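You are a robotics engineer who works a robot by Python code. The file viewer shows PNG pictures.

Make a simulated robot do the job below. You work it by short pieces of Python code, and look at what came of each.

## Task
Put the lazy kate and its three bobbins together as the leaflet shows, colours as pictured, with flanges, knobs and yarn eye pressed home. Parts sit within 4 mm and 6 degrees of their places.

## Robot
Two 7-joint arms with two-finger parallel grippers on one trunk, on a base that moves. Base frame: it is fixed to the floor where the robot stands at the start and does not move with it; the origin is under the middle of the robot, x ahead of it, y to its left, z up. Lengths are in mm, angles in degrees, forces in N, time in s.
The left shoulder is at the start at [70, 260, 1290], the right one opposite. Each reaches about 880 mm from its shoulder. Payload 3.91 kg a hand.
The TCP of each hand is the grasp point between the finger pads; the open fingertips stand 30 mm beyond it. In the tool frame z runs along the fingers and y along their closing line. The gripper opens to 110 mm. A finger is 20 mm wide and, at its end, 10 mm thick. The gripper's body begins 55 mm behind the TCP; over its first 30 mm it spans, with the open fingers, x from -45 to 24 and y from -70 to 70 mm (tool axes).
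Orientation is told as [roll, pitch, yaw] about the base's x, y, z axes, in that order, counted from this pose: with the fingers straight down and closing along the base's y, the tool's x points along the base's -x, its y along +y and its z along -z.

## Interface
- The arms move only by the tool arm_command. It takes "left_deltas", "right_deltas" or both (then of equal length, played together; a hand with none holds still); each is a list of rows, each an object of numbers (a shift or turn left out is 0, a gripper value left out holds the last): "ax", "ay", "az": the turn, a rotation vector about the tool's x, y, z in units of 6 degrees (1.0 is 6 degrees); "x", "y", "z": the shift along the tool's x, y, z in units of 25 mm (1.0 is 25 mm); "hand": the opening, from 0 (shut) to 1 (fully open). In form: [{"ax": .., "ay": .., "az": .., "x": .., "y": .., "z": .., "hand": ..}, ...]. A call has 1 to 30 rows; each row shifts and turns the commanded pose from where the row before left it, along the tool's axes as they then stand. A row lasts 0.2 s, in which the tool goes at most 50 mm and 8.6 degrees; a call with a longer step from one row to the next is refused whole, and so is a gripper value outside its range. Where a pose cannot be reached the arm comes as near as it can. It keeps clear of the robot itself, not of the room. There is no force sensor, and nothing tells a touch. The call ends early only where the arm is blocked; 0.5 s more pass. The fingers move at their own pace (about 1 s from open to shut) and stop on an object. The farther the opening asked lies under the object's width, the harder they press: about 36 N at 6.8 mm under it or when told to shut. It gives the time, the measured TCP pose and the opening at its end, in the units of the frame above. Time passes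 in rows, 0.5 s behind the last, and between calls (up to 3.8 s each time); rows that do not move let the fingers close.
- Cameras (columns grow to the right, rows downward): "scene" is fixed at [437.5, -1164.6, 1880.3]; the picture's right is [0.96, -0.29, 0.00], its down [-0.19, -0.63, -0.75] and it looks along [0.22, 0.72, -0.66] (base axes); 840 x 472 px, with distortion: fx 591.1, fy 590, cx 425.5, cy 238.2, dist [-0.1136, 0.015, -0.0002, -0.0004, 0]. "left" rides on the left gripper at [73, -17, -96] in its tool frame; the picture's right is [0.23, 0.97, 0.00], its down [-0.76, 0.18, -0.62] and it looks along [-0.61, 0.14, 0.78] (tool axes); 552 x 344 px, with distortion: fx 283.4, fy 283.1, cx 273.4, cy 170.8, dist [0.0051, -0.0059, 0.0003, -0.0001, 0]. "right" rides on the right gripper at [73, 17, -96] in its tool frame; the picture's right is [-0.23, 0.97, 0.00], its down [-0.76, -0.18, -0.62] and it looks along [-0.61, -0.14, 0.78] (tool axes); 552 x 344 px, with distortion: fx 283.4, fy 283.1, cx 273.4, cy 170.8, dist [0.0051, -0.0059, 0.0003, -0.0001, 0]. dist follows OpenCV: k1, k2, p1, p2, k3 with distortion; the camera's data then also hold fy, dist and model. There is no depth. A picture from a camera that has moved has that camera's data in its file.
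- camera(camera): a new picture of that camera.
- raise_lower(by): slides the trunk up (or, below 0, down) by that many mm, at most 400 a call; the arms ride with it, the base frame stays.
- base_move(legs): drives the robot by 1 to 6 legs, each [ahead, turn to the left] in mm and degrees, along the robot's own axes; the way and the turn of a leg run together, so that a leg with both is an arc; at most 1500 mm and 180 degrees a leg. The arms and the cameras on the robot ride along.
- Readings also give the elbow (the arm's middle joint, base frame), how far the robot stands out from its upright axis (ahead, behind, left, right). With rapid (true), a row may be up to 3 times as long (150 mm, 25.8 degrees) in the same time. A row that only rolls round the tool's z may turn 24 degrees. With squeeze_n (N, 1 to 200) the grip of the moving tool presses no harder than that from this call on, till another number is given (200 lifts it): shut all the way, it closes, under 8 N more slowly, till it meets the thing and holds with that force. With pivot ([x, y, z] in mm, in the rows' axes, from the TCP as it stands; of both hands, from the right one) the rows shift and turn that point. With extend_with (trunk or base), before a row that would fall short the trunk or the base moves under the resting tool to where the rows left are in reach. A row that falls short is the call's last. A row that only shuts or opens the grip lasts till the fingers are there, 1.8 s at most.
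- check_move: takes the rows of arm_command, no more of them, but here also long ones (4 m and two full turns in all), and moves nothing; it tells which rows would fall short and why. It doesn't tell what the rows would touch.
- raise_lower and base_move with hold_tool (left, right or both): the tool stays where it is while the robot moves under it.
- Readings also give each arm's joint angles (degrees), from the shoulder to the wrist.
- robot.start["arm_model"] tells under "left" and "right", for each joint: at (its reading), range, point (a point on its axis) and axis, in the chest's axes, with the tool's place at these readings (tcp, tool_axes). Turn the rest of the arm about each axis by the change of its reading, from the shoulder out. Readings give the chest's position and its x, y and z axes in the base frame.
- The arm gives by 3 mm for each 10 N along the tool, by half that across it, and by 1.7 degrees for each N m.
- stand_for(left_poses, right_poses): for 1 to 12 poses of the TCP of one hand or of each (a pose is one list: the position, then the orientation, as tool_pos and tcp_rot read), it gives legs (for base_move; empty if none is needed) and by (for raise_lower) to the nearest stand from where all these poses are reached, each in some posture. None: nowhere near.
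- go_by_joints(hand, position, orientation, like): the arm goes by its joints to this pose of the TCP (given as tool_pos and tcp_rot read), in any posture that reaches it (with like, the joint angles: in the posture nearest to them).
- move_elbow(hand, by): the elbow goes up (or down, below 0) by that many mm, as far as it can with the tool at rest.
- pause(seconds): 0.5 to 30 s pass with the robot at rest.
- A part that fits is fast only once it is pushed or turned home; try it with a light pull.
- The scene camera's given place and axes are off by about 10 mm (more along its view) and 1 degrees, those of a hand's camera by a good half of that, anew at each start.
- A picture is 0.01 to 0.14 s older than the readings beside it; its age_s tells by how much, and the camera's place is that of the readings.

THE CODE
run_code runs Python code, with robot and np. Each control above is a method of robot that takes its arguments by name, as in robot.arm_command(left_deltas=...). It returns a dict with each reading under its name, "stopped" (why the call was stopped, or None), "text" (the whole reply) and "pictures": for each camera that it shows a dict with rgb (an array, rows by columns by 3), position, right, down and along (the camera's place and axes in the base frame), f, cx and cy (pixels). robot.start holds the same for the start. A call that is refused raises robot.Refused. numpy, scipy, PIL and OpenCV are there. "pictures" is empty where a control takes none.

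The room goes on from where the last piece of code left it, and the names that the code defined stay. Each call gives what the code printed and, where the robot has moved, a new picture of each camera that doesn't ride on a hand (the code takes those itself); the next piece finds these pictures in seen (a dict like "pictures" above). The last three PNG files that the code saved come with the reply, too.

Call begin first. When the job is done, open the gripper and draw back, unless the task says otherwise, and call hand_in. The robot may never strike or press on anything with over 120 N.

Request:
begin()

```text
The code runs in /workdir/runs/start0.
t: 0.0
left_tool_pos: [385.0, -29.5, 1141.6]
left_tcp_rot: [0.1, 0.0, 0.0]
left_opening: 110.1
left_joint angles: [129.8, -6.3, -112.2, 112.4, -50.1, 26.9, -149.5]
left_elbow: [360.8, 188.1, 1518.4]
right_tool_pos: [410.0, -483.7, 1168.2]
right_tcp_rot: [-0.1, 0.0, 0.0]
right_opening: 110.4
right_joint angles: [-24.3, 123.4, 24.4, 115.1, -72.7, 25.4, 133.2]
right_elbow: [186.6, -569.0, 1479.4]
trunk travel left (down, up): [-800.0, 140.0]
robot x, y, heading: [-4.8, -0.9, -0.1]
stands out: [464.0, 284.0, 323.0, 653.0]
chest position: [1.0, 0.5, 1290.3]
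chest axes: [[1.0, 0.0, -0.0001], [0.0, 1.0, 0.0002], [0.0001, -0.0002, 1.0]]
at 0 s; pictures: scene
```

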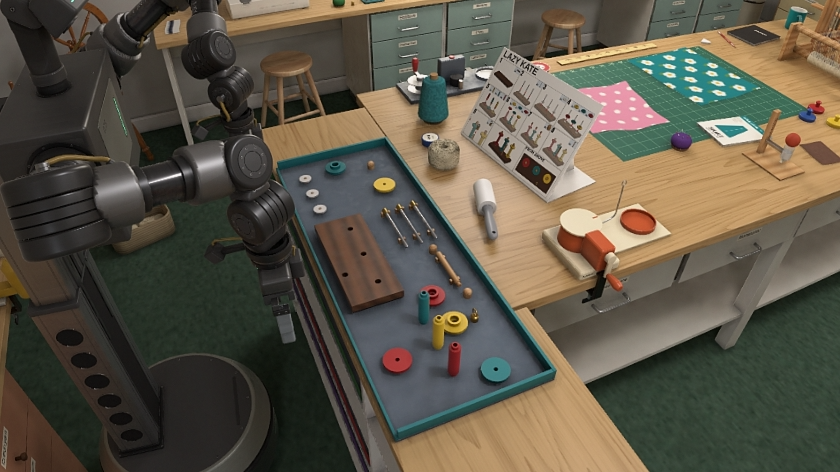

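```python
import numpy as np, cv2
from PIL import Image
print(robot.start.keys())
print(robot.start['arm_model'])
s=robot.start['pictures']['scene']
print({k:v for k,v in s.items() if k!='rgb'})
im=Image.fromarray(s['rgb'])
im.crop((440,30,620,210)).resize((1080,1080),Image.LANCZOS).save('a.png')
im.crop((260,120,580,450)).resize((1280,1320),Image.LANCZOS).save('b.png')
l=robot.camera(camera='left');r=robot.camera(camera='right')
print(l.keys()); print({k:v for k,v in l['pictures']['left'].items() if k!='rgb'})
Image.fromarray(np.vstack([l['pictures']['left']['rgb'],r['pictures']['right']['rgb']])).resize((1104,1376),Image.LANCZOS).save('c.png')
```

```text
dict_keys(['stopped', 'text', 't', 'left_tool_pos', 'left_tcp_rot', 'left_opening', 'left_joint angles', 'left_elbow', 'right_tool_pos', 'right_tcp_rot', 'right_opening', 'right_joint angles', 'right_elbow', 'trunk travel left (down, up)', 'robot x, y, heading', 'stands out', 'chest position', 'chest axes', 'pictures', 'arm_model'])
{'left': {'at': [129.78, -6.29, -112.2, 112.44, -50.09, 26.91, -149.48], 'range': [[-66.0, 170.0], [-23.0, 147.0], [-147.0, 147.0], [2.0, 144.0], [-84.0, 84.0], [-115.0, 115.0], [-172.0, 172.0]], 'point': [[69.8, 188.1, 0.0], [69.8, 260.5, 0.0], [156.5, 248.0, 72.2], [363.9, 190.5, 229.7], [355.2, -11.3, 111.2], [385.4, -29.2, 42.1], [385.3, -29.2, -12.9]], 'axis': [[0.0, -1.0, 0.0002], [-0.6399, 0.0002, 0.7685], [-0.7638, 0.1094, -0.6361], [0.6243, 0.3753, -0.6851], [-0.7685, 0.4524, -0.4524], [0.508, 0.8613, -0.0017], [0.001, 0.0013, 1.0]], 'slides': [False, False, False, False, False, False, False], 'tcp': [385.2, -29.4, -147.9], 'tool_axes': [[-1.0, 0.0003, 0.001], [0.0003, 1.0, -0.0013], [-0.001, -0.0013, -1.0]]}, 'right': {'at': [-24.32, 123.44, 24.35, 115.1, -72.69, 25.37, 133.17],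 'range': [[-66.0, 170.0], [-23.0, 147.0], [-147.0, 147.0], [2.0, 144.0], [-84.0, 84.0], [-115.0, 115.0], [-172.0, 172.0]], 'point': [[69.8, -187.5, 0.1], [69.8, -259.8, 0.1], [95.6, -354.5, 57.2], [185.8, -568.5, 188.4], [386.9, -459.0, 139.3], [409.6, -483.3, 69.2], [409.6, -483.3, 14.2]], 'axis': [[0.0, -1.0, 0.0002], [-0.9113, 0.0001, 0.4116], [0.2268, -0.8343, 0.5024], [-0.0629, 0.5022, 0.8624], [0.6178, -0.6591, 0.4289], [0.7296, 0.6838, 0.0], [0.0003, -0.0003, -1.0]], 'slides': [False, False, False, False, False, False, False], 'tcp': [409.6, -483.4, -120.8], 'tool_axes': [[-1.0, 0.0005, -0.0003], [0.0005, 1.0, -0.0003], [0.0003, -0.0003, -1.0]]}}
{'position': array([  437.5, -1164.6,  1880.3]), 'right': array([ 0.9561, -0.293 ,  0.    ]), 'down': array([-0.1924, -0.628 , -0.754 ]), 'along': array([ 0.2209,  0.7209, -0.6568]), 'f': 591.1, 'cx': 425.5, 'cy': 238.2, 'fy': 590.0, 'dist': array([-0.1136,  0.015 , -0.0002, -0.0004,  0.    ]), 'model': 'radial', 'age_s': 0.043}
dict_keys(['stopped', 'text', 'taken', 'pictures'])
{'position': array([ 313.1,  -47.2, 1238.3]), 'right': array([-2.269e-01,  9.739e-01, -2.000e-04]), 'down': array([0.7627, 0.1779, 0.6219]), 'along': array([ 0.6057,  0.1409, -0.7831]), 'f': 283.4, 'cx': 273.4, 'cy': 170.8, 'fy': 283.1, 'dist': array([ 0.0051, -0.0059,  0.0003, -0.0001,  0.    ]), 'model': 'radial', 'age_s': 0.024}
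at 0 s; pictures: a.png, b.png, c.png
```

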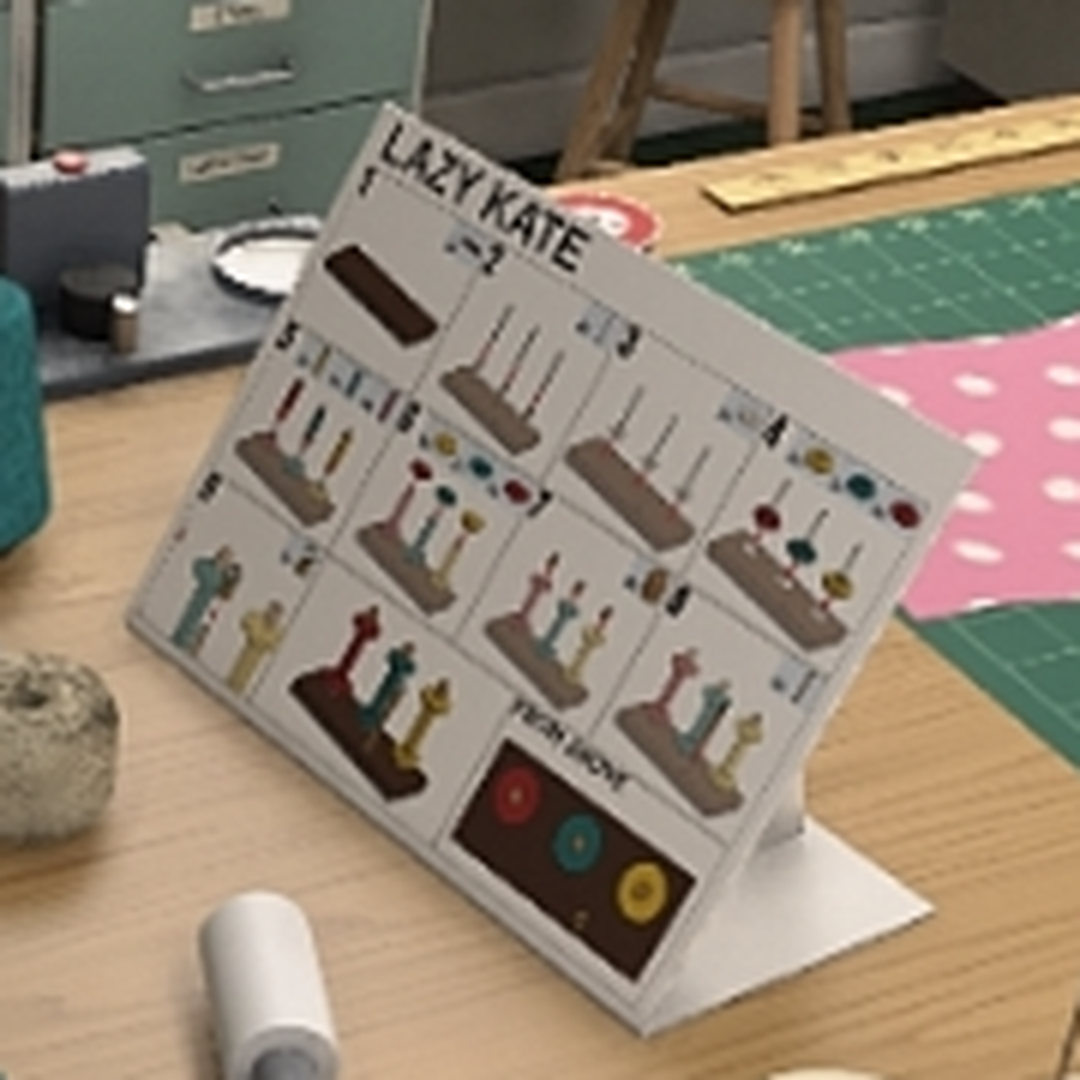

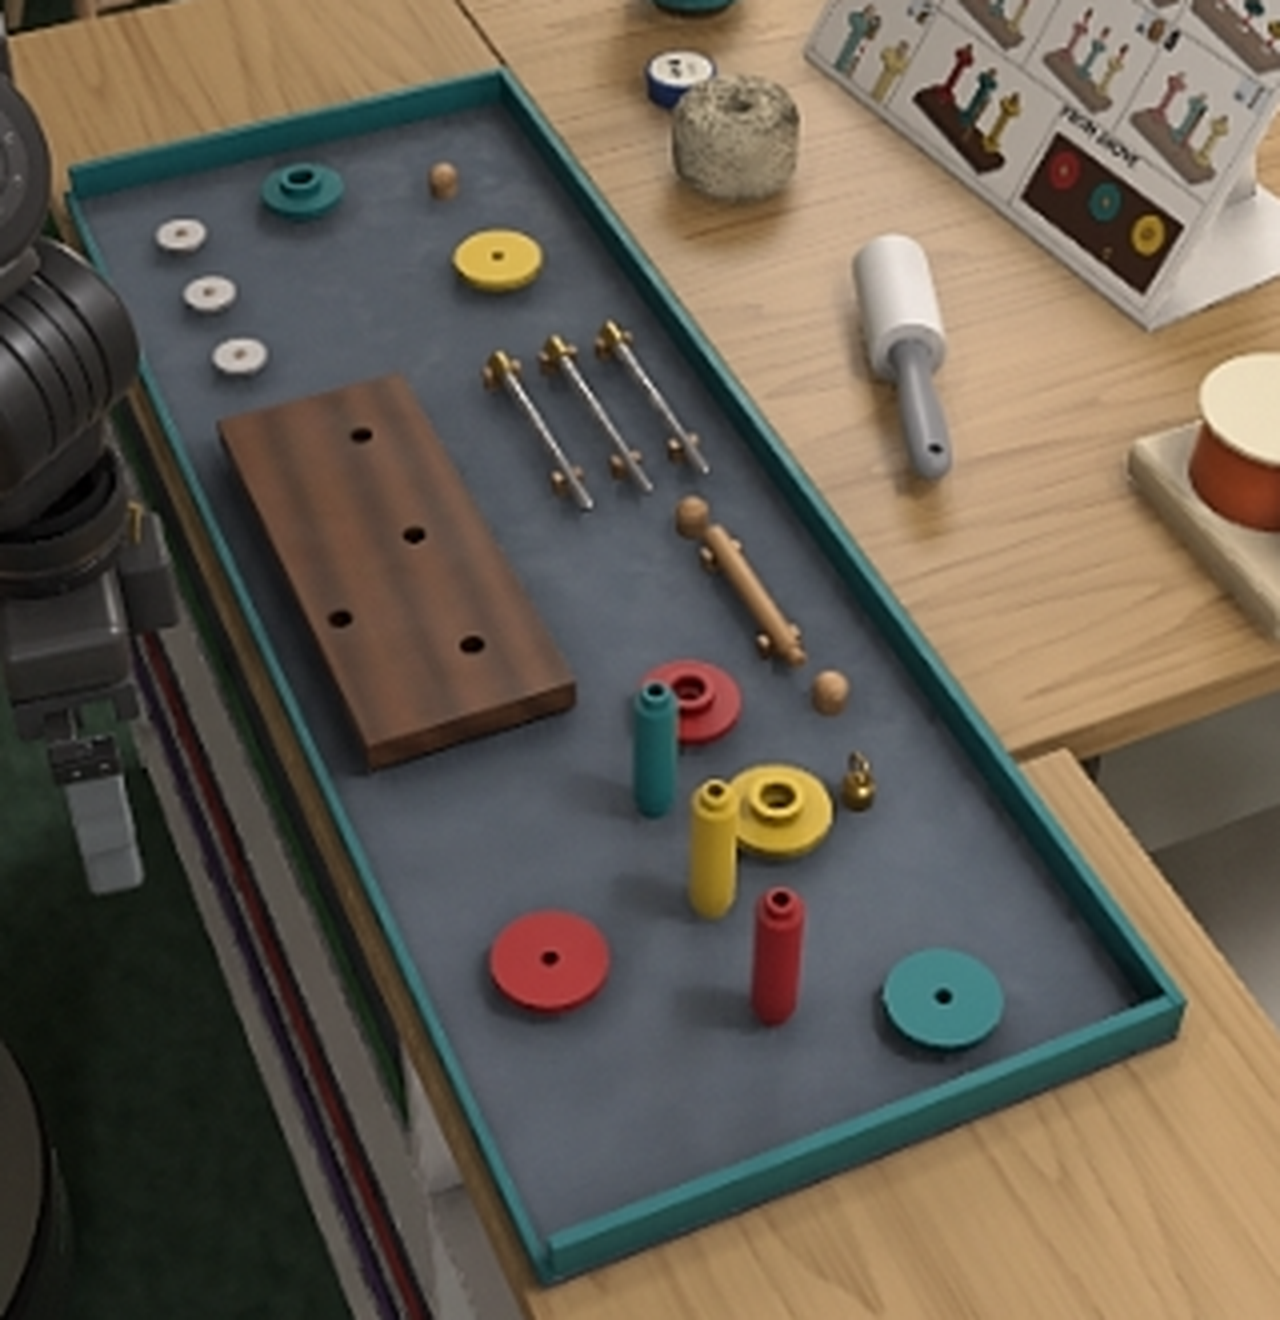

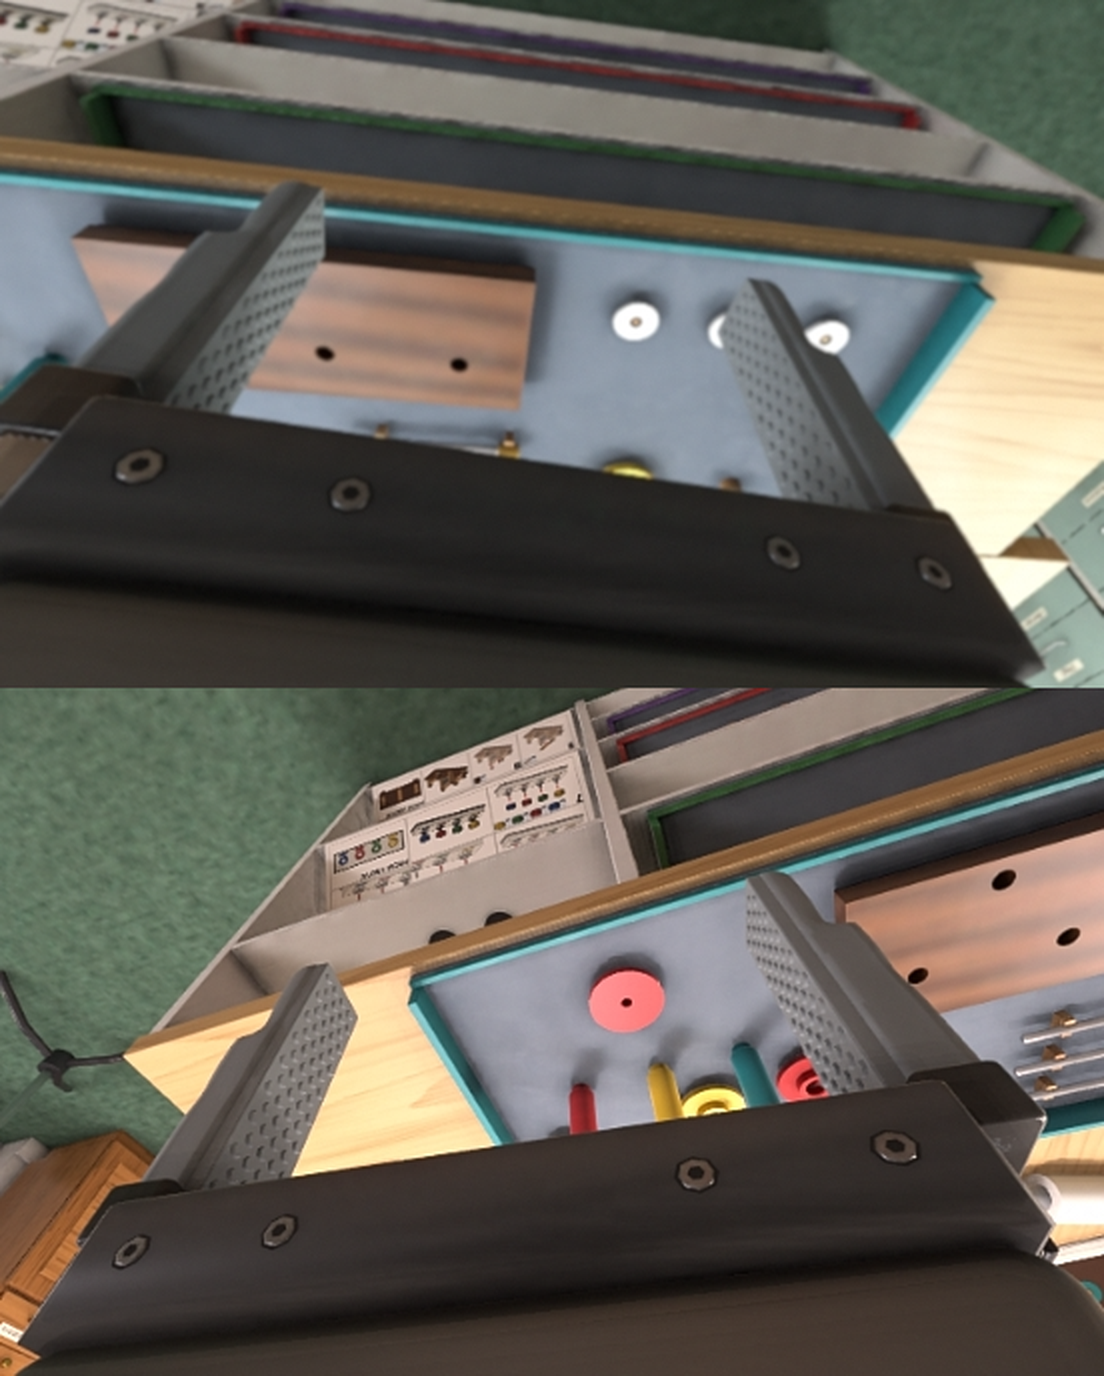

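```python
import time
from scipy.spatial.transform import Rotation as Rot
R0=np.diag([-1.,1,-1])
def rpy2R(r): return Rot.from_euler('xyz',r,degrees=True).as_matrix()@R0
def R2rpy(R): return Rot.from_matrix(R@R0.T).as_euler('xyz',degrees=True)
def Kd(p): return np.array([[p['f'],0,p['cx']],[0,p.get('fy',p['f']),p['cy']],[0,0,1]]),np.array(p['dist'],float)
def camR(p): return np.array([p['right'],p['down'],p['along']]).T
def ray(p,u,v):
    K,d=Kd(p)
    n=cv2.undistortPoints(np.array([[[u,v]]],float),K,d)[0,0]
    w=camR(p)@np.array([n[0],n[1],1.]); return np.array(p['position'],float),w/np.linalg.norm(w)
def onz(p,u,v,z):
    o,w=ray(p,u,v); return o+w*(z-o[2])/w[2]
def proj(p,X):
    X=np.atleast_2d(np.array(X,float)); K,d=Kd(p)
    c=(X-p['position'])@camR(p)
    return cv2.projectPoints(c.reshape(-1,1,3),np.zeros(3),np.zeros(3),K,d)[0].reshape(-1,2)
def tri(obs):
    A=np.zeros((3,3));b=np.zeros(3);rs=[]
    for p,u,v in obs:
        o,w=ray(p,u,v);M=np.eye(3)-np.outer(w,w);A+=M;b+=M@o;rs.append((o,M))
    X=np.linalg.solve(A,b); return X,[round(float(np.linalg.norm(M@(X-o))),2) for o,M in rs]
np.set_printoptions(precision=2,suppress=True,linewidth=160)
S0=robot.start['pictures']['scene'];L0=l['pictures']['left'];R0p=r['pictures']['right']
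print('red disc',tri([(S0,260+549/4,120+958/4),(R0p,626/2,(1002-688)/2)]))
print('hole R',tri([(S0,260+471/4,120+644/4),(R0p,918/2,(975-688)/2)]))
print('hole M',tri([(S0,260+414/4,120+535/4),(R0p,1068/2,(937-688)/2),(L0,324/2,353/2)]))
print('hole L',tri([(S0,260+361/4,120+435/4),(L0,459/2,364/2)]))
print('hole F',tri([(S0,260+340/4,120+619/4),(R0p,1003/2,(879-688)/2)]))
print('washer',tri([(S0,260+240/4,120+356/4),(L0,636/2,322/2)]))
```

```text
red disc (array([ 590.95, -461.41,  928.16]), [6.52, 6.52])
hole R (array([ 602.14, -261.7 ,  946.91]), [10.76, 10.76])
hole M (array([ 602.05, -147.22,  926.18]), [13.37, 15.11, 3.44])
hole L (array([583.43, -46.66, 938.35]), [4.1, 4.1])
hole F (array([ 535.99, -228.22,  953.68]), [10.74, 10.74])
washer (array([525.56,  65.58, 929.84]), [3.76, 3.76])
at 0 s; pictures: none, as the robot has not moved
```

```python
for n,(u,v) in dict(bl=(461,133),br=(547,202),foot=(595,181),cone=(433,120),twine=(444,165),lint=(487,215),trayNL=(277,169),trayFL=(386,140),trayFR=(556,375),trayNR=(397,438)).items():
    print(n,onz(S0,u,v,910))
ST={'r':robot.start}
def upd(r):
    if 'left_tool_pos' in r: ST['r']=r
    return r
def pose(h):
    r=ST['r']; return np.array(r[h+'_tool_pos'],float),rpy2R(r[h+'_tcp_rot'])
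def rows_between(p0,Ra,p1,Rb,step=25.,astep=6.,nmin=1):
    rv=Rot.from_matrix(Ra.T@Rb).as_rotvec()
    n=int(max(nmin,np.ceil(np.linalg.norm(p1-p0)/step),np.ceil(np.degrees(np.linalg.norm(rv))/astep)))
    rows=[];R=Ra.copy();dR=Rot.from_rotvec(rv/n).as_matrix()
    for i in range(n):
        d=R.T@((p1-p0)/n)/25; a=np.degrees(rv/n)/6
        rows.append(dict(x=float(d[0]),y=float(d[1]),z=float(d[2]),ax=float(a[0]),ay=float(a[1]),az=float(a[2])))
        R=R@dR
    return rows
def brief(r,h):
    print(h,'t',r['t'],'pos',r[h+'_tool_pos'],'rot',r[h+'_tcp_rot'],'open',r[h+'_opening'],'stop',r['stopped'])
def move(h,p=None,R=None,step=25.,astep=6.,hand=None,quiet=False,**kw):
    p0,Ra=pose(h)
    p=p0 if p is None else np.array(p,float)
    if R is None: R=Ra
    R=np.array(R,float)
    if R.shape==(3,): R=rpy2R(R)
    rows=rows_between(p0,Ra,p,R,step,astep)
    if hand is not None: rows[0]['hand']=float(hand)/110
    for i in range(0,len(rows),30):
        r=upd(robot.arm_command(**{h+'_deltas':rows[i:i+30]},**kw))
        if r['stopped']: break
    if not quiet or r['stopped']: brief(r,h)
    return r
def chk(h,p,R):
    p0,Ra=pose(h);R=np.array(R,float)
    if R.shape==(3,): R=rpy2R(R)
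    rows=rows_between(p0,Ra,np.array(p,float),R,40,8)
    if len(rows)>30: rows=rows_between(p0,Ra,np.array(p,float),R,100,20)
    return robot.check_move(**{h+'_deltas':rows})['text']
PICS={}
def cam(h,name=None):
    p=robot.camera(camera=h)['pictures'][h]
    if h!='scene':
        p['tp'],p['tR']=pose(h); p['h']=h
    if name: PICS[name]=p
    return p
def show(p,fn='a.png',box=None,sc=2,flip=False):
    im=Image.fromarray(p['rgb'])
    if box: im=im.crop(box)
    im=im.resize((int(im.width*sc),int(im.height*sc)),Image.BICUBIC)
    if flip: im=im.rotate(180)
    im.save(fn)
print(chk('left',[700,-29,1200],[0,-45,0]))
```

```text
bl [1019.52  352.06  910.  ]
br [1121.75  -53.15  910.  ]
foot [1297.93   -3.6   910.  ]
cone [959.71 455.96 910.  ]
twine [911.03 196.32 910.  ]
lint [945.16 -58.16 910.  ]
trayNL [439.93 321.61 910.  ]
trayFL [782.82 380.68 910.  ]
trayFR [ 890.71 -573.4   910.  ]
trayNR [ 552.12 -613.99  910.  ]
every row is in reach
at 0 s; pictures: scene
```

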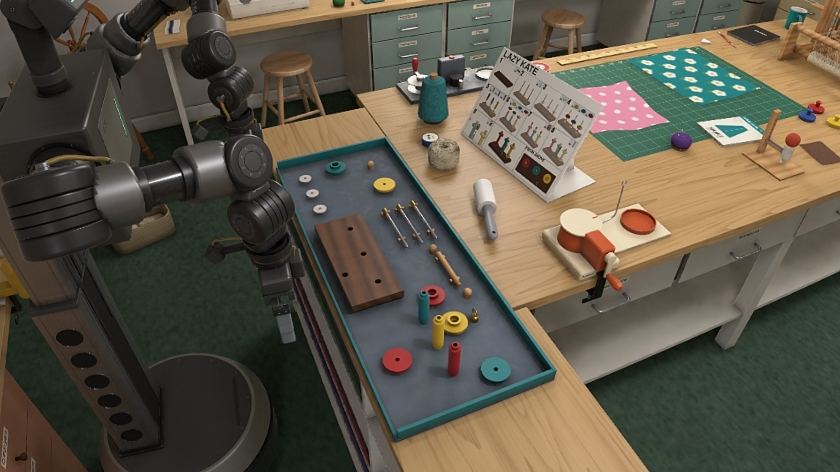

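```python
print(chk('left',[850,130,1200],[0,-45,0]))
r=move('left',[650,60,1220],[0,-40,0],step=35)
p=cam('left');show(p,flip=True)
print(r['text'])
```

```text
left hand would fall short: row 8, 9, 10, 11, 12, 13 (row 8: joint 3, 7 at its end (1 is at the shoulder); short by 34.0 mm and 3.0 degrees; another posture of the arm reaches the last pose; with extend_with the robot looks for a place from which the rows are in reach)
left t 2.5 pos [650.5, 60.5, 1219.1] rot [-0.3, -39.9, 0.0] open 110.1 stop None
t: 2.5
left_tool_pos: [650.5, 60.5, 1219.1]
left_tcp_rot: [-0.3, -39.9, 0.0]
left_opening: 110.1
left_joint angles: [136.7, -4.4, -140.5, 94.9, -38.4, 3.0, -172.4]
left_elbow: [343.8, 210.7, 1546.1]
right_tool_pos: [410.2, -483.7, 1168.1]
right_tcp_rot: [-0.1, 0.0, 0.0]
right_opening: 110.4
right_joint angles: [-24.4, 123.4, 24.3, 115.0, -72.7, 25.4, 133.1]
right_elbow: [186.6, -569.0, 1479.4]
left joints allow a turn about the tool's z of: [0.0, -360.0]
trunk travel left (down, up): [-800.0, 140.0]
robot x, y, heading: [-4.8, -0.9, -0.1]
stands out: [678.0, 284.0, 323.0, 653.0]
chest position: [1.0, 0.8, 1290.3]
chest axes: [[1.0, 0.0, -0.0002], [0.0, 1.0, 0.0], [0.0002, 0.0, 1.0]]
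at 2 s; pictures: scene, a.png
```

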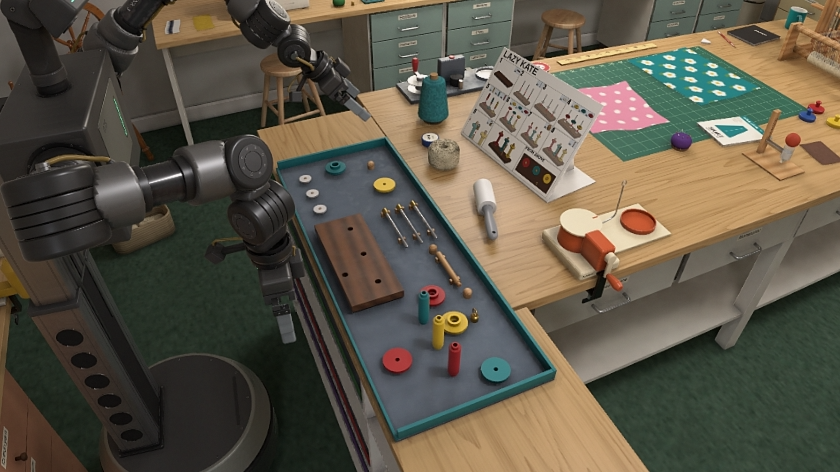

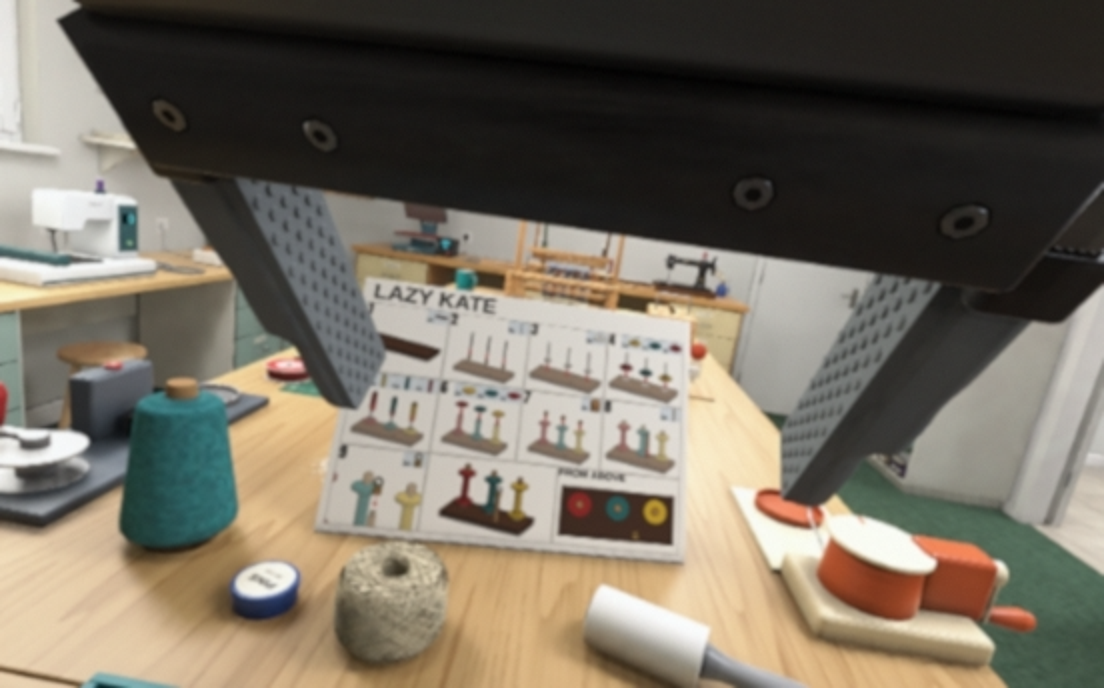

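```python
from scipy.optimize import least_squares
AM=robot.start['arm_model']
def fk(h,q,links=False):
    m=AM[h];R=np.eye(3);t=np.zeros(3);pts=[]
    for i in range(7):
        a=np.array(m['axis'][i]);a/=np.linalg.norm(a);p=np.array(m['point'][i])
        pts.append(R@p+t)
        Ri=Rot.from_rotvec(a*np.radians(q[i]-m['at'][i])).as_matrix()
        t=R@(p-Ri@p)+t;R=R@Ri
    r=ST['r'];C=np.array(r['chest axes']).T;c=np.array(r['chest position'])
    P=C@(R@np.array(m['tcp'])+t)+c;RR=C@R@np.array(m['tool_axes']).T
    if links: return P,RR,np.array([C@x+c for x in pts])
    return P,RR
for h in('left','right'):
    P,R,L=fk(h,ST['r'][h+'_joint angles'],True);print(P,R2rpy(R),ST['r'][h+'_tool_pos']);print(L)
def ik(h,P,R,q0,w=0.02):
    rg=np.array(AM[h]['range']);R=np.array(R,float)
    if R.shape==(3,):R=rpy2R(R)
    mid=rg.mean(1);half=(rg[:,1]-rg[:,0])/2
    def f(q):
        p,r=fk(h,q);return np.r_[p-P,5*np.degrees(Rot.from_matrix(r@R.T).as_rotvec()),w*30*((q-mid)/half)**3]
    s=least_squares(f,np.clip(q0,rg[:,0]+.1,rg[:,1]-.1),bounds=(rg[:,0],rg[:,1]),max_nfev=60)
    return s.x,np.linalg.norm(s.fun[:6]),np.min(np.minimum(s.x-rg[:,0],rg[:,1]-s.x))
def iks(h,P,R,n=14,seed=0):
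    rg=np.array(AM[h]['range']);rs=np.random.RandomState(seed);out=[]
    for i in range(n):
        q,e,m=ik(h,np.array(P,float),R,rg[:,0]+(rg[:,1]-rg[:,0])*(0.1+0.8*rs.rand(7)))
        if e<2 and not any(np.abs(q-o[0]).max()<15 for o in out): out.append((q,e,m))
    out.sort(key=lambda o:-o[2])
    for q,e,m in out: print('  ',q.round(0),'margin %.0f'%m,'elbow',fk(h,q,True)[2][3].round(0))
    return out
t0=time.time()
print('left leaflet');o=iks('left',[860,130,1190],[0,-45,0])
print('right leaflet');o=iks('right',[820,80,1190],[0,-45,15])
print('left down');o=iks('left',[600,100,1000],[0,0,0])
print(time.time()-t0)
```

```text
[ 651.34   61.39 1220.51] [ -0.38 -39.82   0.1 ] [650.5, 60.5, 1219.1]
[[  70.8   188.9  1290.29]
 [  70.8   261.3  1290.29]
 [ 148.43  252.53 1372.65]
 [ 345.93  212.6  1547.35]
 [ 477.02   63.36 1423.31]
 [ 529.7    62.43 1366.47]
 [ 564.87   62.17 1324.18]]
[ 410.45 -483.05 1168.8 ] [ 0.03  0.09 -0.09] [410.2, -483.7, 1168.1]
[[  70.8  -186.7  1290.39]
 [  70.8  -259.   1290.39]
 [  96.66 -353.74 1347.38]
 [ 187.01 -567.87 1478.28]
 [ 388.29 -458.79 1428.95]
 [ 410.82 -483.11 1358.8 ]
 [ 410.71 -483.07 1303.8 ]]
left leaflet
   [ 82.  -2. -27.  32. -32. -63.  52.] margin 21 elbow [ 449.  235. 1265.]
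   [ 77.  -5. -18.  38. -16. -69.  33.] margin 18 elbow [ 444.  221. 1235.]
   [ 76. -13.  -5.  36.  23. -67. -10.] margin 10 elbow [ 436.  173. 1234.]
   [ 103.  -18.  122.   25.   41.   19. -114.] margin 5 elbow [ 433.  168. 1354.]
right leaflet
   [ 87. -23. -19.  14. -11. -56.  28.] margin 0 elbow [ 416. -102. 1301.]
left down
6.497013807296753
at 2 s; pictures: none, as the robot has not moved
```

```python
def rodr(a,th):
    K=np.array([[0,-a[2],a[1]],[a[2],0,-a[0]],[-a[1],a[0],0]]);return np.eye(3)+np.sin(th)*K+(1-np.cos(th))*K@K
AMn={h:dict(ax=np.array(AM[h]['axis'])/np.linalg.norm(AM[h]['axis'],axis=1)[:,None],pt=np.array(AM[h]['point']),at=np.array(AM[h]['at']),rg=np.array(AM[h]['range']),tcp=np.array(AM[h]['tcp']),T=Rot.from_matrix(np.array(AM[h]['tool_axes']).T).as_matrix()) for h in AM}
def fkj(h,q,chest=None):
    m=AMn[h];r=ST['r']
    if chest is None: R=np.array(r['chest axes']).T;t=np.array(r['chest position'],float)
    else: R=rodr([0,0,1],np.radians(chest[3]));t=np.array(chest[:3],float)
    pts=[];axs=[]
    for i in range(7):
        a=m['ax'][i];p=m['pt'][i];pts.append(R@p+t);axs.append(R@a)
        Ri=rodr(a,np.radians(q[i]-m['at'][i]));t=R@(p-Ri@p)+t;R=R@Ri
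    P=R@m['tcp']+t;pts=np.array(pts);axs=np.array(axs)
    J=np.vstack([np.cross(axs,P-pts).T,200*axs.T])*np.pi/180
    return P,R@m['T'],J,pts
def ik(h,P,R,q0,chest=None,it=80,ns=1.0):
    rg=AMn[h]['rg'];R=np.array(R,float)
    if R.shape==(3,):R=rpy2R(R)
    mid=rg.mean(1);half=(rg[:,1]-rg[:,0])/2;q=np.array(q0,float)
    for k in range(it):
        p,r,J,_=fkj(h,q,chest);e=np.r_[P-p,200*cv2.Rodrigues(R@r.T)[0].ravel()]
        Ji=J.T@np.linalg.inv(J@J.T+0.05*np.eye(6));dq=Ji@e
        if k<it-10: dq+=ns*(np.eye(7)-Ji@J)@(-8*((q-mid)/half)**5)
        dq*=min(1,20/(np.abs(dq).max()+1e-9));q=np.clip(q+dq,rg[:,0],rg[:,1])
    return q,np.linalg.norm(e),np.min(np.minimum(q-rg[:,0],rg[:,1]-q))
def iks(h,P,R,n=16,seed=0,chest=None,pr=True):
    rg=AMn[h]['rg'];rs=np.random.RandomState(seed);out=[]
    for i in range(n):
        q,e,m=ik(h,np.array(P,float),R,rg[:,0]+(rg[:,1]-rg[:,0])*(0.1+0.8*rs.rand(7)),chest)
        if e<2 and not any(np.abs(q-o[0]).max()<15 for o in out): out.append((q,e,m))
    out.sort(key=lambda o:-o[2])
    if pr:
        for q,e,m in out: print('  ',q.round(0),'margin %.0f'%m,'elbow',fkj(h,q,chest)[3][3].round(0))
    return out
t0=time.time()
print('left leaflet');o=iks('left',[860,130,1190],[0,-45,0])
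print('left down');o=iks('left',[600,100,1000],[0,0,0])
print('left down180');o=iks('left',[600,100,1000],[0,0,180])
print('right down');o=iks('right',[600,-150,1000],[0,0,0])
print('right down90');o=iks('right',[600,-150,1000],[0,0,90])
print('right down-90');o=iks('right',[600,-150,1000],[0,0,-90])
print('right down far');o=iks('right',[800,-450,950],[0,0,0])
print(time.time()-t0)
```

```text
left leaflet
   [ 80.  -3. -23.  34. -28. -65.  46.] margin 20 elbow [ 448.  232. 1253.]
   [ 76.  -7. -14.  40.  -5. -71.  21.] margin 16 elbow [ 441.  210. 1226.]
   [ 76. -12.  -6.  37.  19. -68.  -6.] margin 11 elbow [ 436.  178. 1230.]
   [ 100.  -15.  114.   15.   47.   18. -104.] margin 8 elbow [ 440.  189. 1343.]
   [ 81. -17.   8.  28.  38. -58. -30.] margin 6 elbow [ 433.  152. 1265.]
left down
left down180
   [  99.    6. -116.   72.  -69.   16.  -23.] margin 15 elbow [ 448.  271. 1336.]
right down
right down90
   [  99.   13. -116.   76.  -69.   14.   64.] margin 15 elbow [ 443. -315. 1339.]
right down-90
   [ 100.   12. -118.   77.  -67.   16. -115.] margin 17 elbow [ 443. -313. 1344.]
right down far
4.522378921508789
at 2 s; pictures: none, as the robot has not moved
```

```python
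def ik(h,P,R,q0,chest=None,it=80,ns=1.0):
    rg=AMn[h]['rg'].copy();R=np.array(R,float)
    if R.shape==(3,):R=rpy2R(R)
    mid=rg.mean(1);half=(rg[:,1]-rg[:,0])/2;q=np.array(q0,float)
    for k in range(it):
        p,r,J,_=fkj(h,q,chest);e=np.r_[P-p,200*cv2.Rodrigues(R@r.T)[0].ravel()]
        x=(q-mid)/half;x[6]=0
        W=np.diag(1/(1+8*x**8))
        Ji=W@J.T@np.linalg.inv(J@W@J.T+0.02*np.eye(6));dq=Ji@e
        if k<it-10: dq+=ns*(np.eye(7)-Ji@J)@(-8*x**7)
        dq*=min(1,20/(np.abs(dq).max()+1e-9));q=q+dq;q[:6]=np.clip(q[:6],rg[:6,0],rg[:6,1]);q[6]=(q[6]+180)%360-180
    return q,np.linalg.norm(e),np.min(np.minimum(q-rg[:,0],rg[:,1]-q)[:6])
t0=time.time()
for cz in (1290,1420):
  for X in ([500,-150,950],[600,-150,1050],[700,-150,950],[750,-450,950]):
    print(cz,X);o=iks('right',X,[0,0,0],chest=[0,0,cz,0],n=20)
print(time.time()-t0)
```

```text
1290 [500, -150, 950]
   [  95.   19. -115.  101.  -66.    0.  172.] margin 18 elbow [ 437. -355. 1311.]
1290 [600, -150, 1050]
   [ 106.   12. -119.   79.  -68.   21.  156.] margin 16 elbow [ 434. -313. 1382.]
1290 [700, -150, 950]
   [ 69.  -3.  -4.  20. -57. -87.  62.] margin 18 elbow [ 433. -235. 1182.]
   [  57.   -9.  -12.   43.   25. -102.  -11.] margin 13 elbow [ 399. -194. 1112.]
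   [  55.   -8.   -4.   47.   -4. -102.   13.] margin 13 elbow [ 396. -204. 1104.]
   [ 63. -13. -10.  29.  51. -95. -35.] margin 10 elbow [ 412. -169. 1153.]
1290 [750, -450, 950]
1420 [500, -150, 950]
   [  76.   18. -110.   86.  -65.  -12.  158.] margin 19 elbow [ 425. -346. 1319.]
   [  17.   -3.  -16.   92.    5. -109.   12.] margin 6 elbow [ 208. -230. 1068.]
1420 [600, -150, 1050]
   [  89.   11. -114.   69.  -67.    8.  150.] margin 17 elbow [ 446. -307. 1403.]
1420 [700, -150, 950]
1420 [750, -450, 950]
7.776074647903442
at 2 s; pictures: none, as the robot has not moved
```

```python
r=upd(robot.base_move(legs=[[100,0]]));print(r['text'])
r=upd(robot.go_by_joints(hand='left',position=[830,130,1230],orientation=[0,-40,0],like=[70,0,-23,55,-28,-75,46]));print(r['text'])
p=cam('left');show(p,flip=True)
```

```text
t: 4.2
left_tool_pos: [752.3, 59.0, 1220.1]
left_tcp_rot: [-0.3, -39.9, 0.0]
left_opening: 110.1
left_joint angles: [136.7, -4.4, -140.4, 94.9, -38.4, 2.9, -172.5]
left_elbow: [447.3, 213.2, 1547.5]
right_tool_pos: [511.6, -483.9, 1168.7]
right_tcp_rot: [0.0, 0.1, 0.0]
right_opening: 110.4
right_joint angles: [-24.3, 123.5, 24.3, 115.1, -72.7, 25.4, 133.1]
right_elbow: [283.2, -568.1, 1477.7]
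trunk travel left (down, up): [-800.0, 140.0]
robot x, y, heading: [100.1, 0.0, -0.2]
stands out: [679.0, 284.0, 323.0, 653.0]
chest position: [101.1, -0.2, 1291.0]
chest axes: [[1.0, 0.0004, -0.0012], [-0.0004, 1.0, 0.0005], [0.0012, -0.0005, 1.0]]
t: 10.5
left_tool_pos: [829.2, 129.5, 1230.1]
left_tcp_rot: [-0.4, -39.9, 0.5]
left_opening: 110.1
left_joint angles: [104.7, 13.8, -85.1, 69.1, -79.3, -22.2, 142.5]
left_elbow: [530.5, 319.9, 1387.6]
right_tool_pos: [509.1, -484.7, 1169.7]
right_tcp_rot: [-0.1, 0.0, 0.0]
right_opening: 110.4
right_joint angles: [-24.4, 123.4, 24.3, 115.2, -72.6, 25.3, 133.2]
right_elbow: [285.1, -568.3, 1480.7]
trunk travel left (down, up): [-800.0, 140.0]
robot x, y, heading: [99.7, 0.0, -0.2]
stands out: [757.0, 284.0, 393.0, 653.0]
chest position: [99.7, 0.9, 1291.1]
chest axes: [[1.0, 0.0001, -0.0001], [-0.0001, 1.0, 0.0002], [0.0001, -0.0002, 1.0]]
at 11 s; pictures: scene, a.png
```

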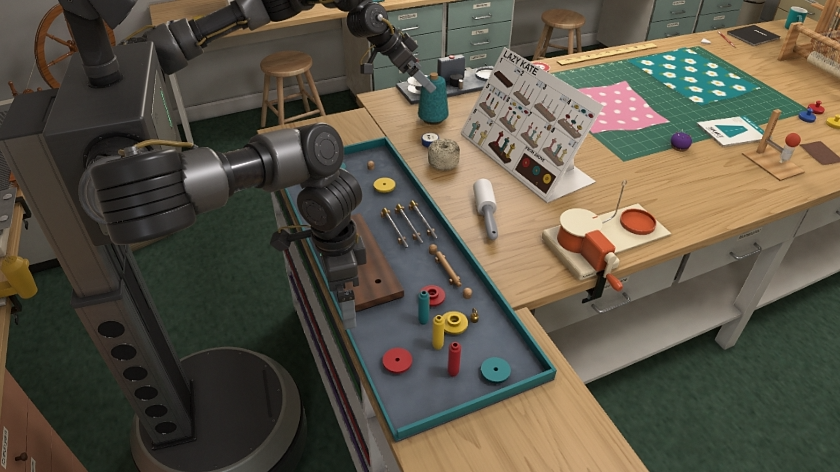

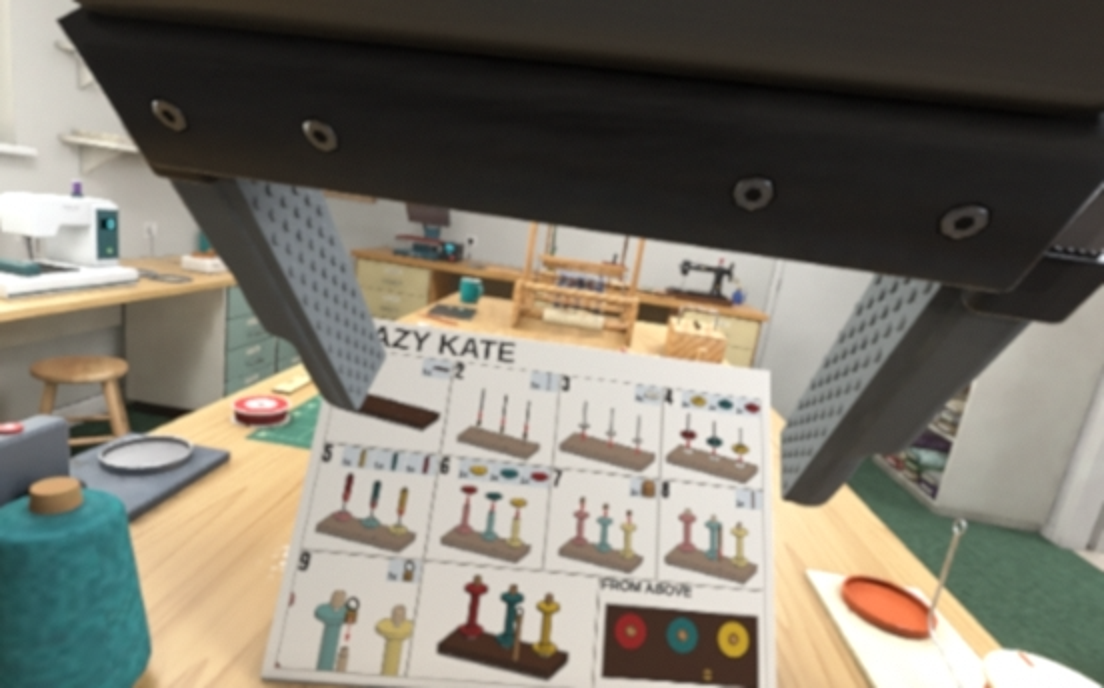

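```python
def uf(u,v,sc=2): return (552-u/sc-0.5,344-v/sc-0.5)
print('TR',tri([(S0,440+985/6,30+458/6),(p,*uf(769,370))]))
print('BL',tri([(S0,440+125/6,30+622/6),(p,*uf(263,680))]))
print('red',tri([(S0,440+515/6,30+795/6),(p,*uf(631,632))]))
print('yel',tri([(S0,440+643/6,30+892/6),(p,*uf(733,639))]))
print(chk('left',[980,130,1150],[0,-40,0]))
print(chk('left',[950,130,1150],[0,-40,0]))
```

```text
TR (array([1270.94,  -10.33, 1152.64]), [2.84, 2.84])
BL (array([1005.71,  318.05,  929.  ]), [0.53, 0.53])
red (array([1113.16,   78.46,  954.59]), [0.67, 0.67])
yel (array([1140.2 ,   -4.46,  950.6 ]), [0.16, 0.16])
left hand would fall short: row 5 (row 5: the arm is stretched; short by 13.0 mm and 0.0 degrees; no clear posture reaches the last pose from here; it does with the base 100.0 mm ahead and 0.0 to the left; with extend_with the robot looks for a place from which the rows are in reach)
every row is in reach
at 11 s; pictures: scene
```

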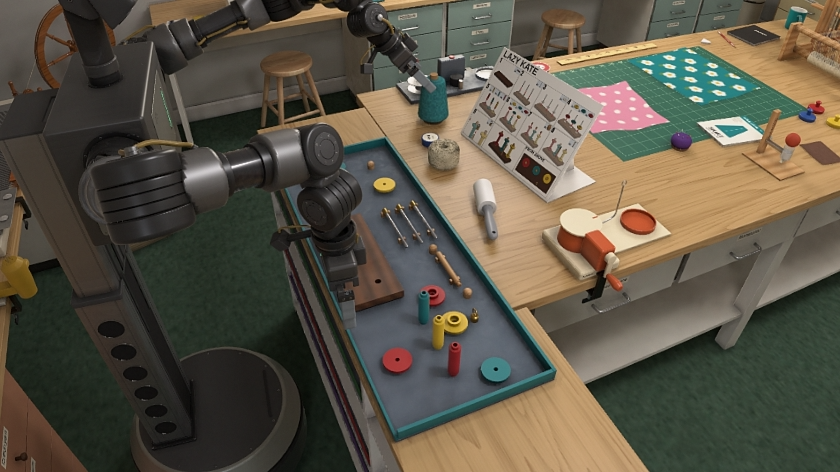

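```python
print(chk('left',[955,130,1110],[0,-48,10]))
r=move('left',[955,130,1110],[0,-48,10])
p=cam('left');show(p,flip=True,box=(80,0,480,260),sc=3.5)
```

```text
every row is in reach
left t 12.5 pos [956.3, 132.6, 1111.1] rot [0.7, -48.0, 9.0] open 110.1 stop None
at 13 s; pictures: scene, a.png
```

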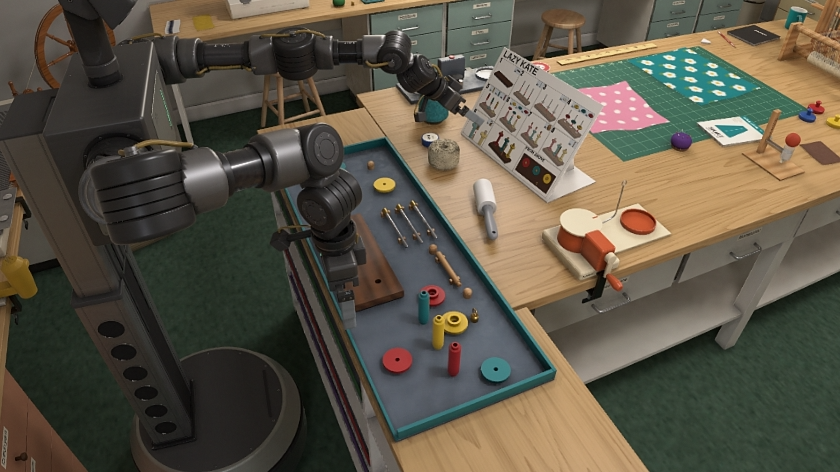

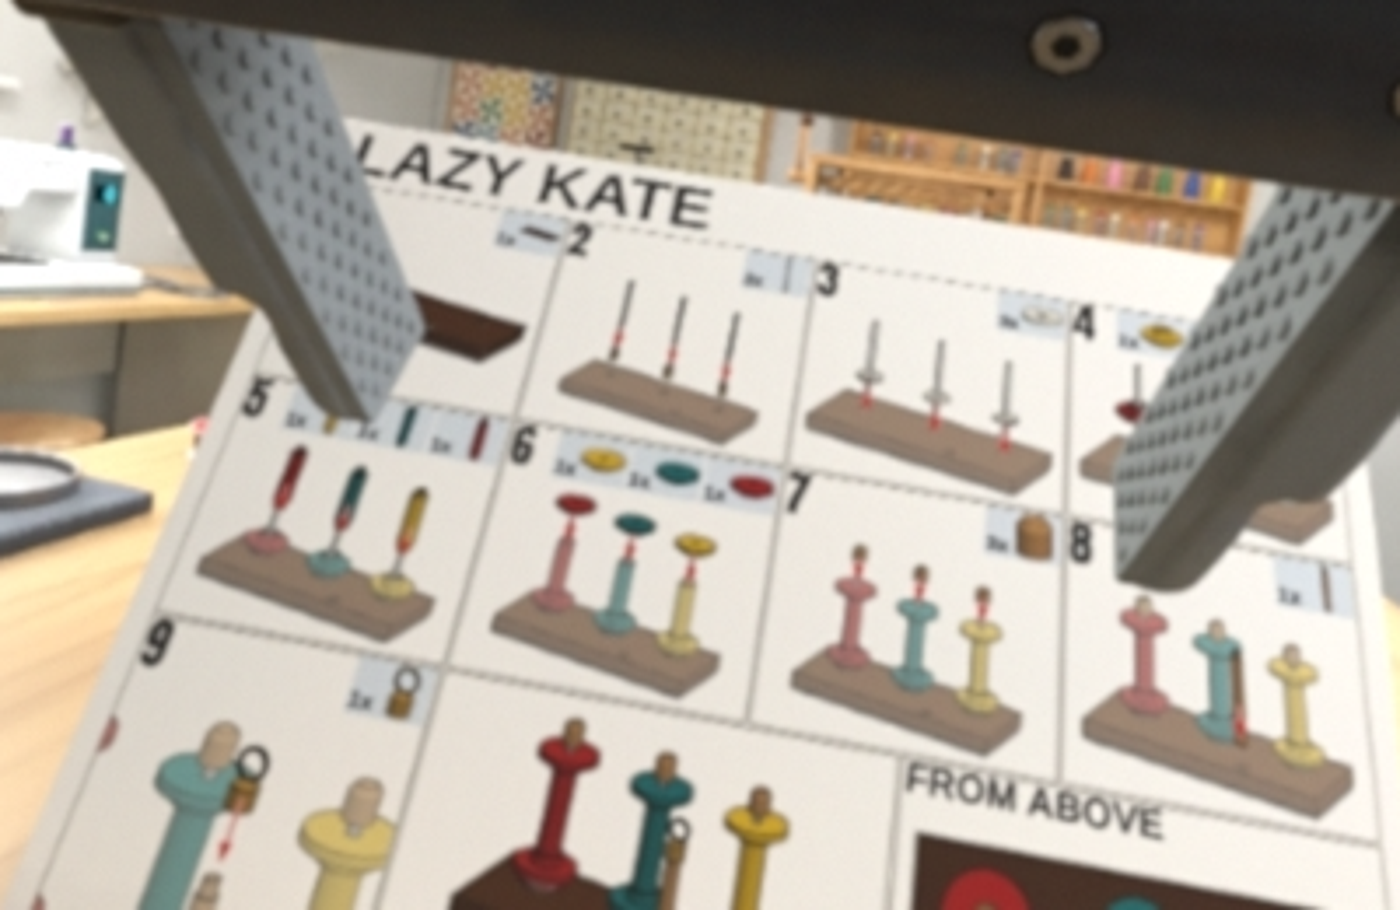

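```python
PICS['leaf1']=p
r=move('left',[945,140,1060],[0,-35,10])
p=cam('left','leaf2');show(p,flip=True,box=(80,0,480,240),sc=3.5)
print(chk('left',[950,20,1060],[0,-38,5]))
r=move('left',[950,20,1060],[0,-38,5])
p=cam('left','leaf3');show(p,'b.png',flip=True,box=(80,0,480,240),sc=3.5)
```

```text
left t 14.3 pos [946.5, 137.4, 1057.8] rot [-0.1, -35.2, 10.5] open 110.1 stop None
left hand would fall short: row 1, 2, 3 (row 1: the arm is stretched; short by 10.0 mm and 0.0 degrees; no clear posture reaches the last pose from here; it does with the base 100.0 mm ahead and 0.0 to the left; with extend_with the robot looks for a place from which the rows are in reach)
left t 15.2 pos [945.7, 112.5, 1059.8] rot [-0.2, -35.8, 9.0] open 110.1 stop None
at 15 s; pictures: scene, a.png, b.png
```

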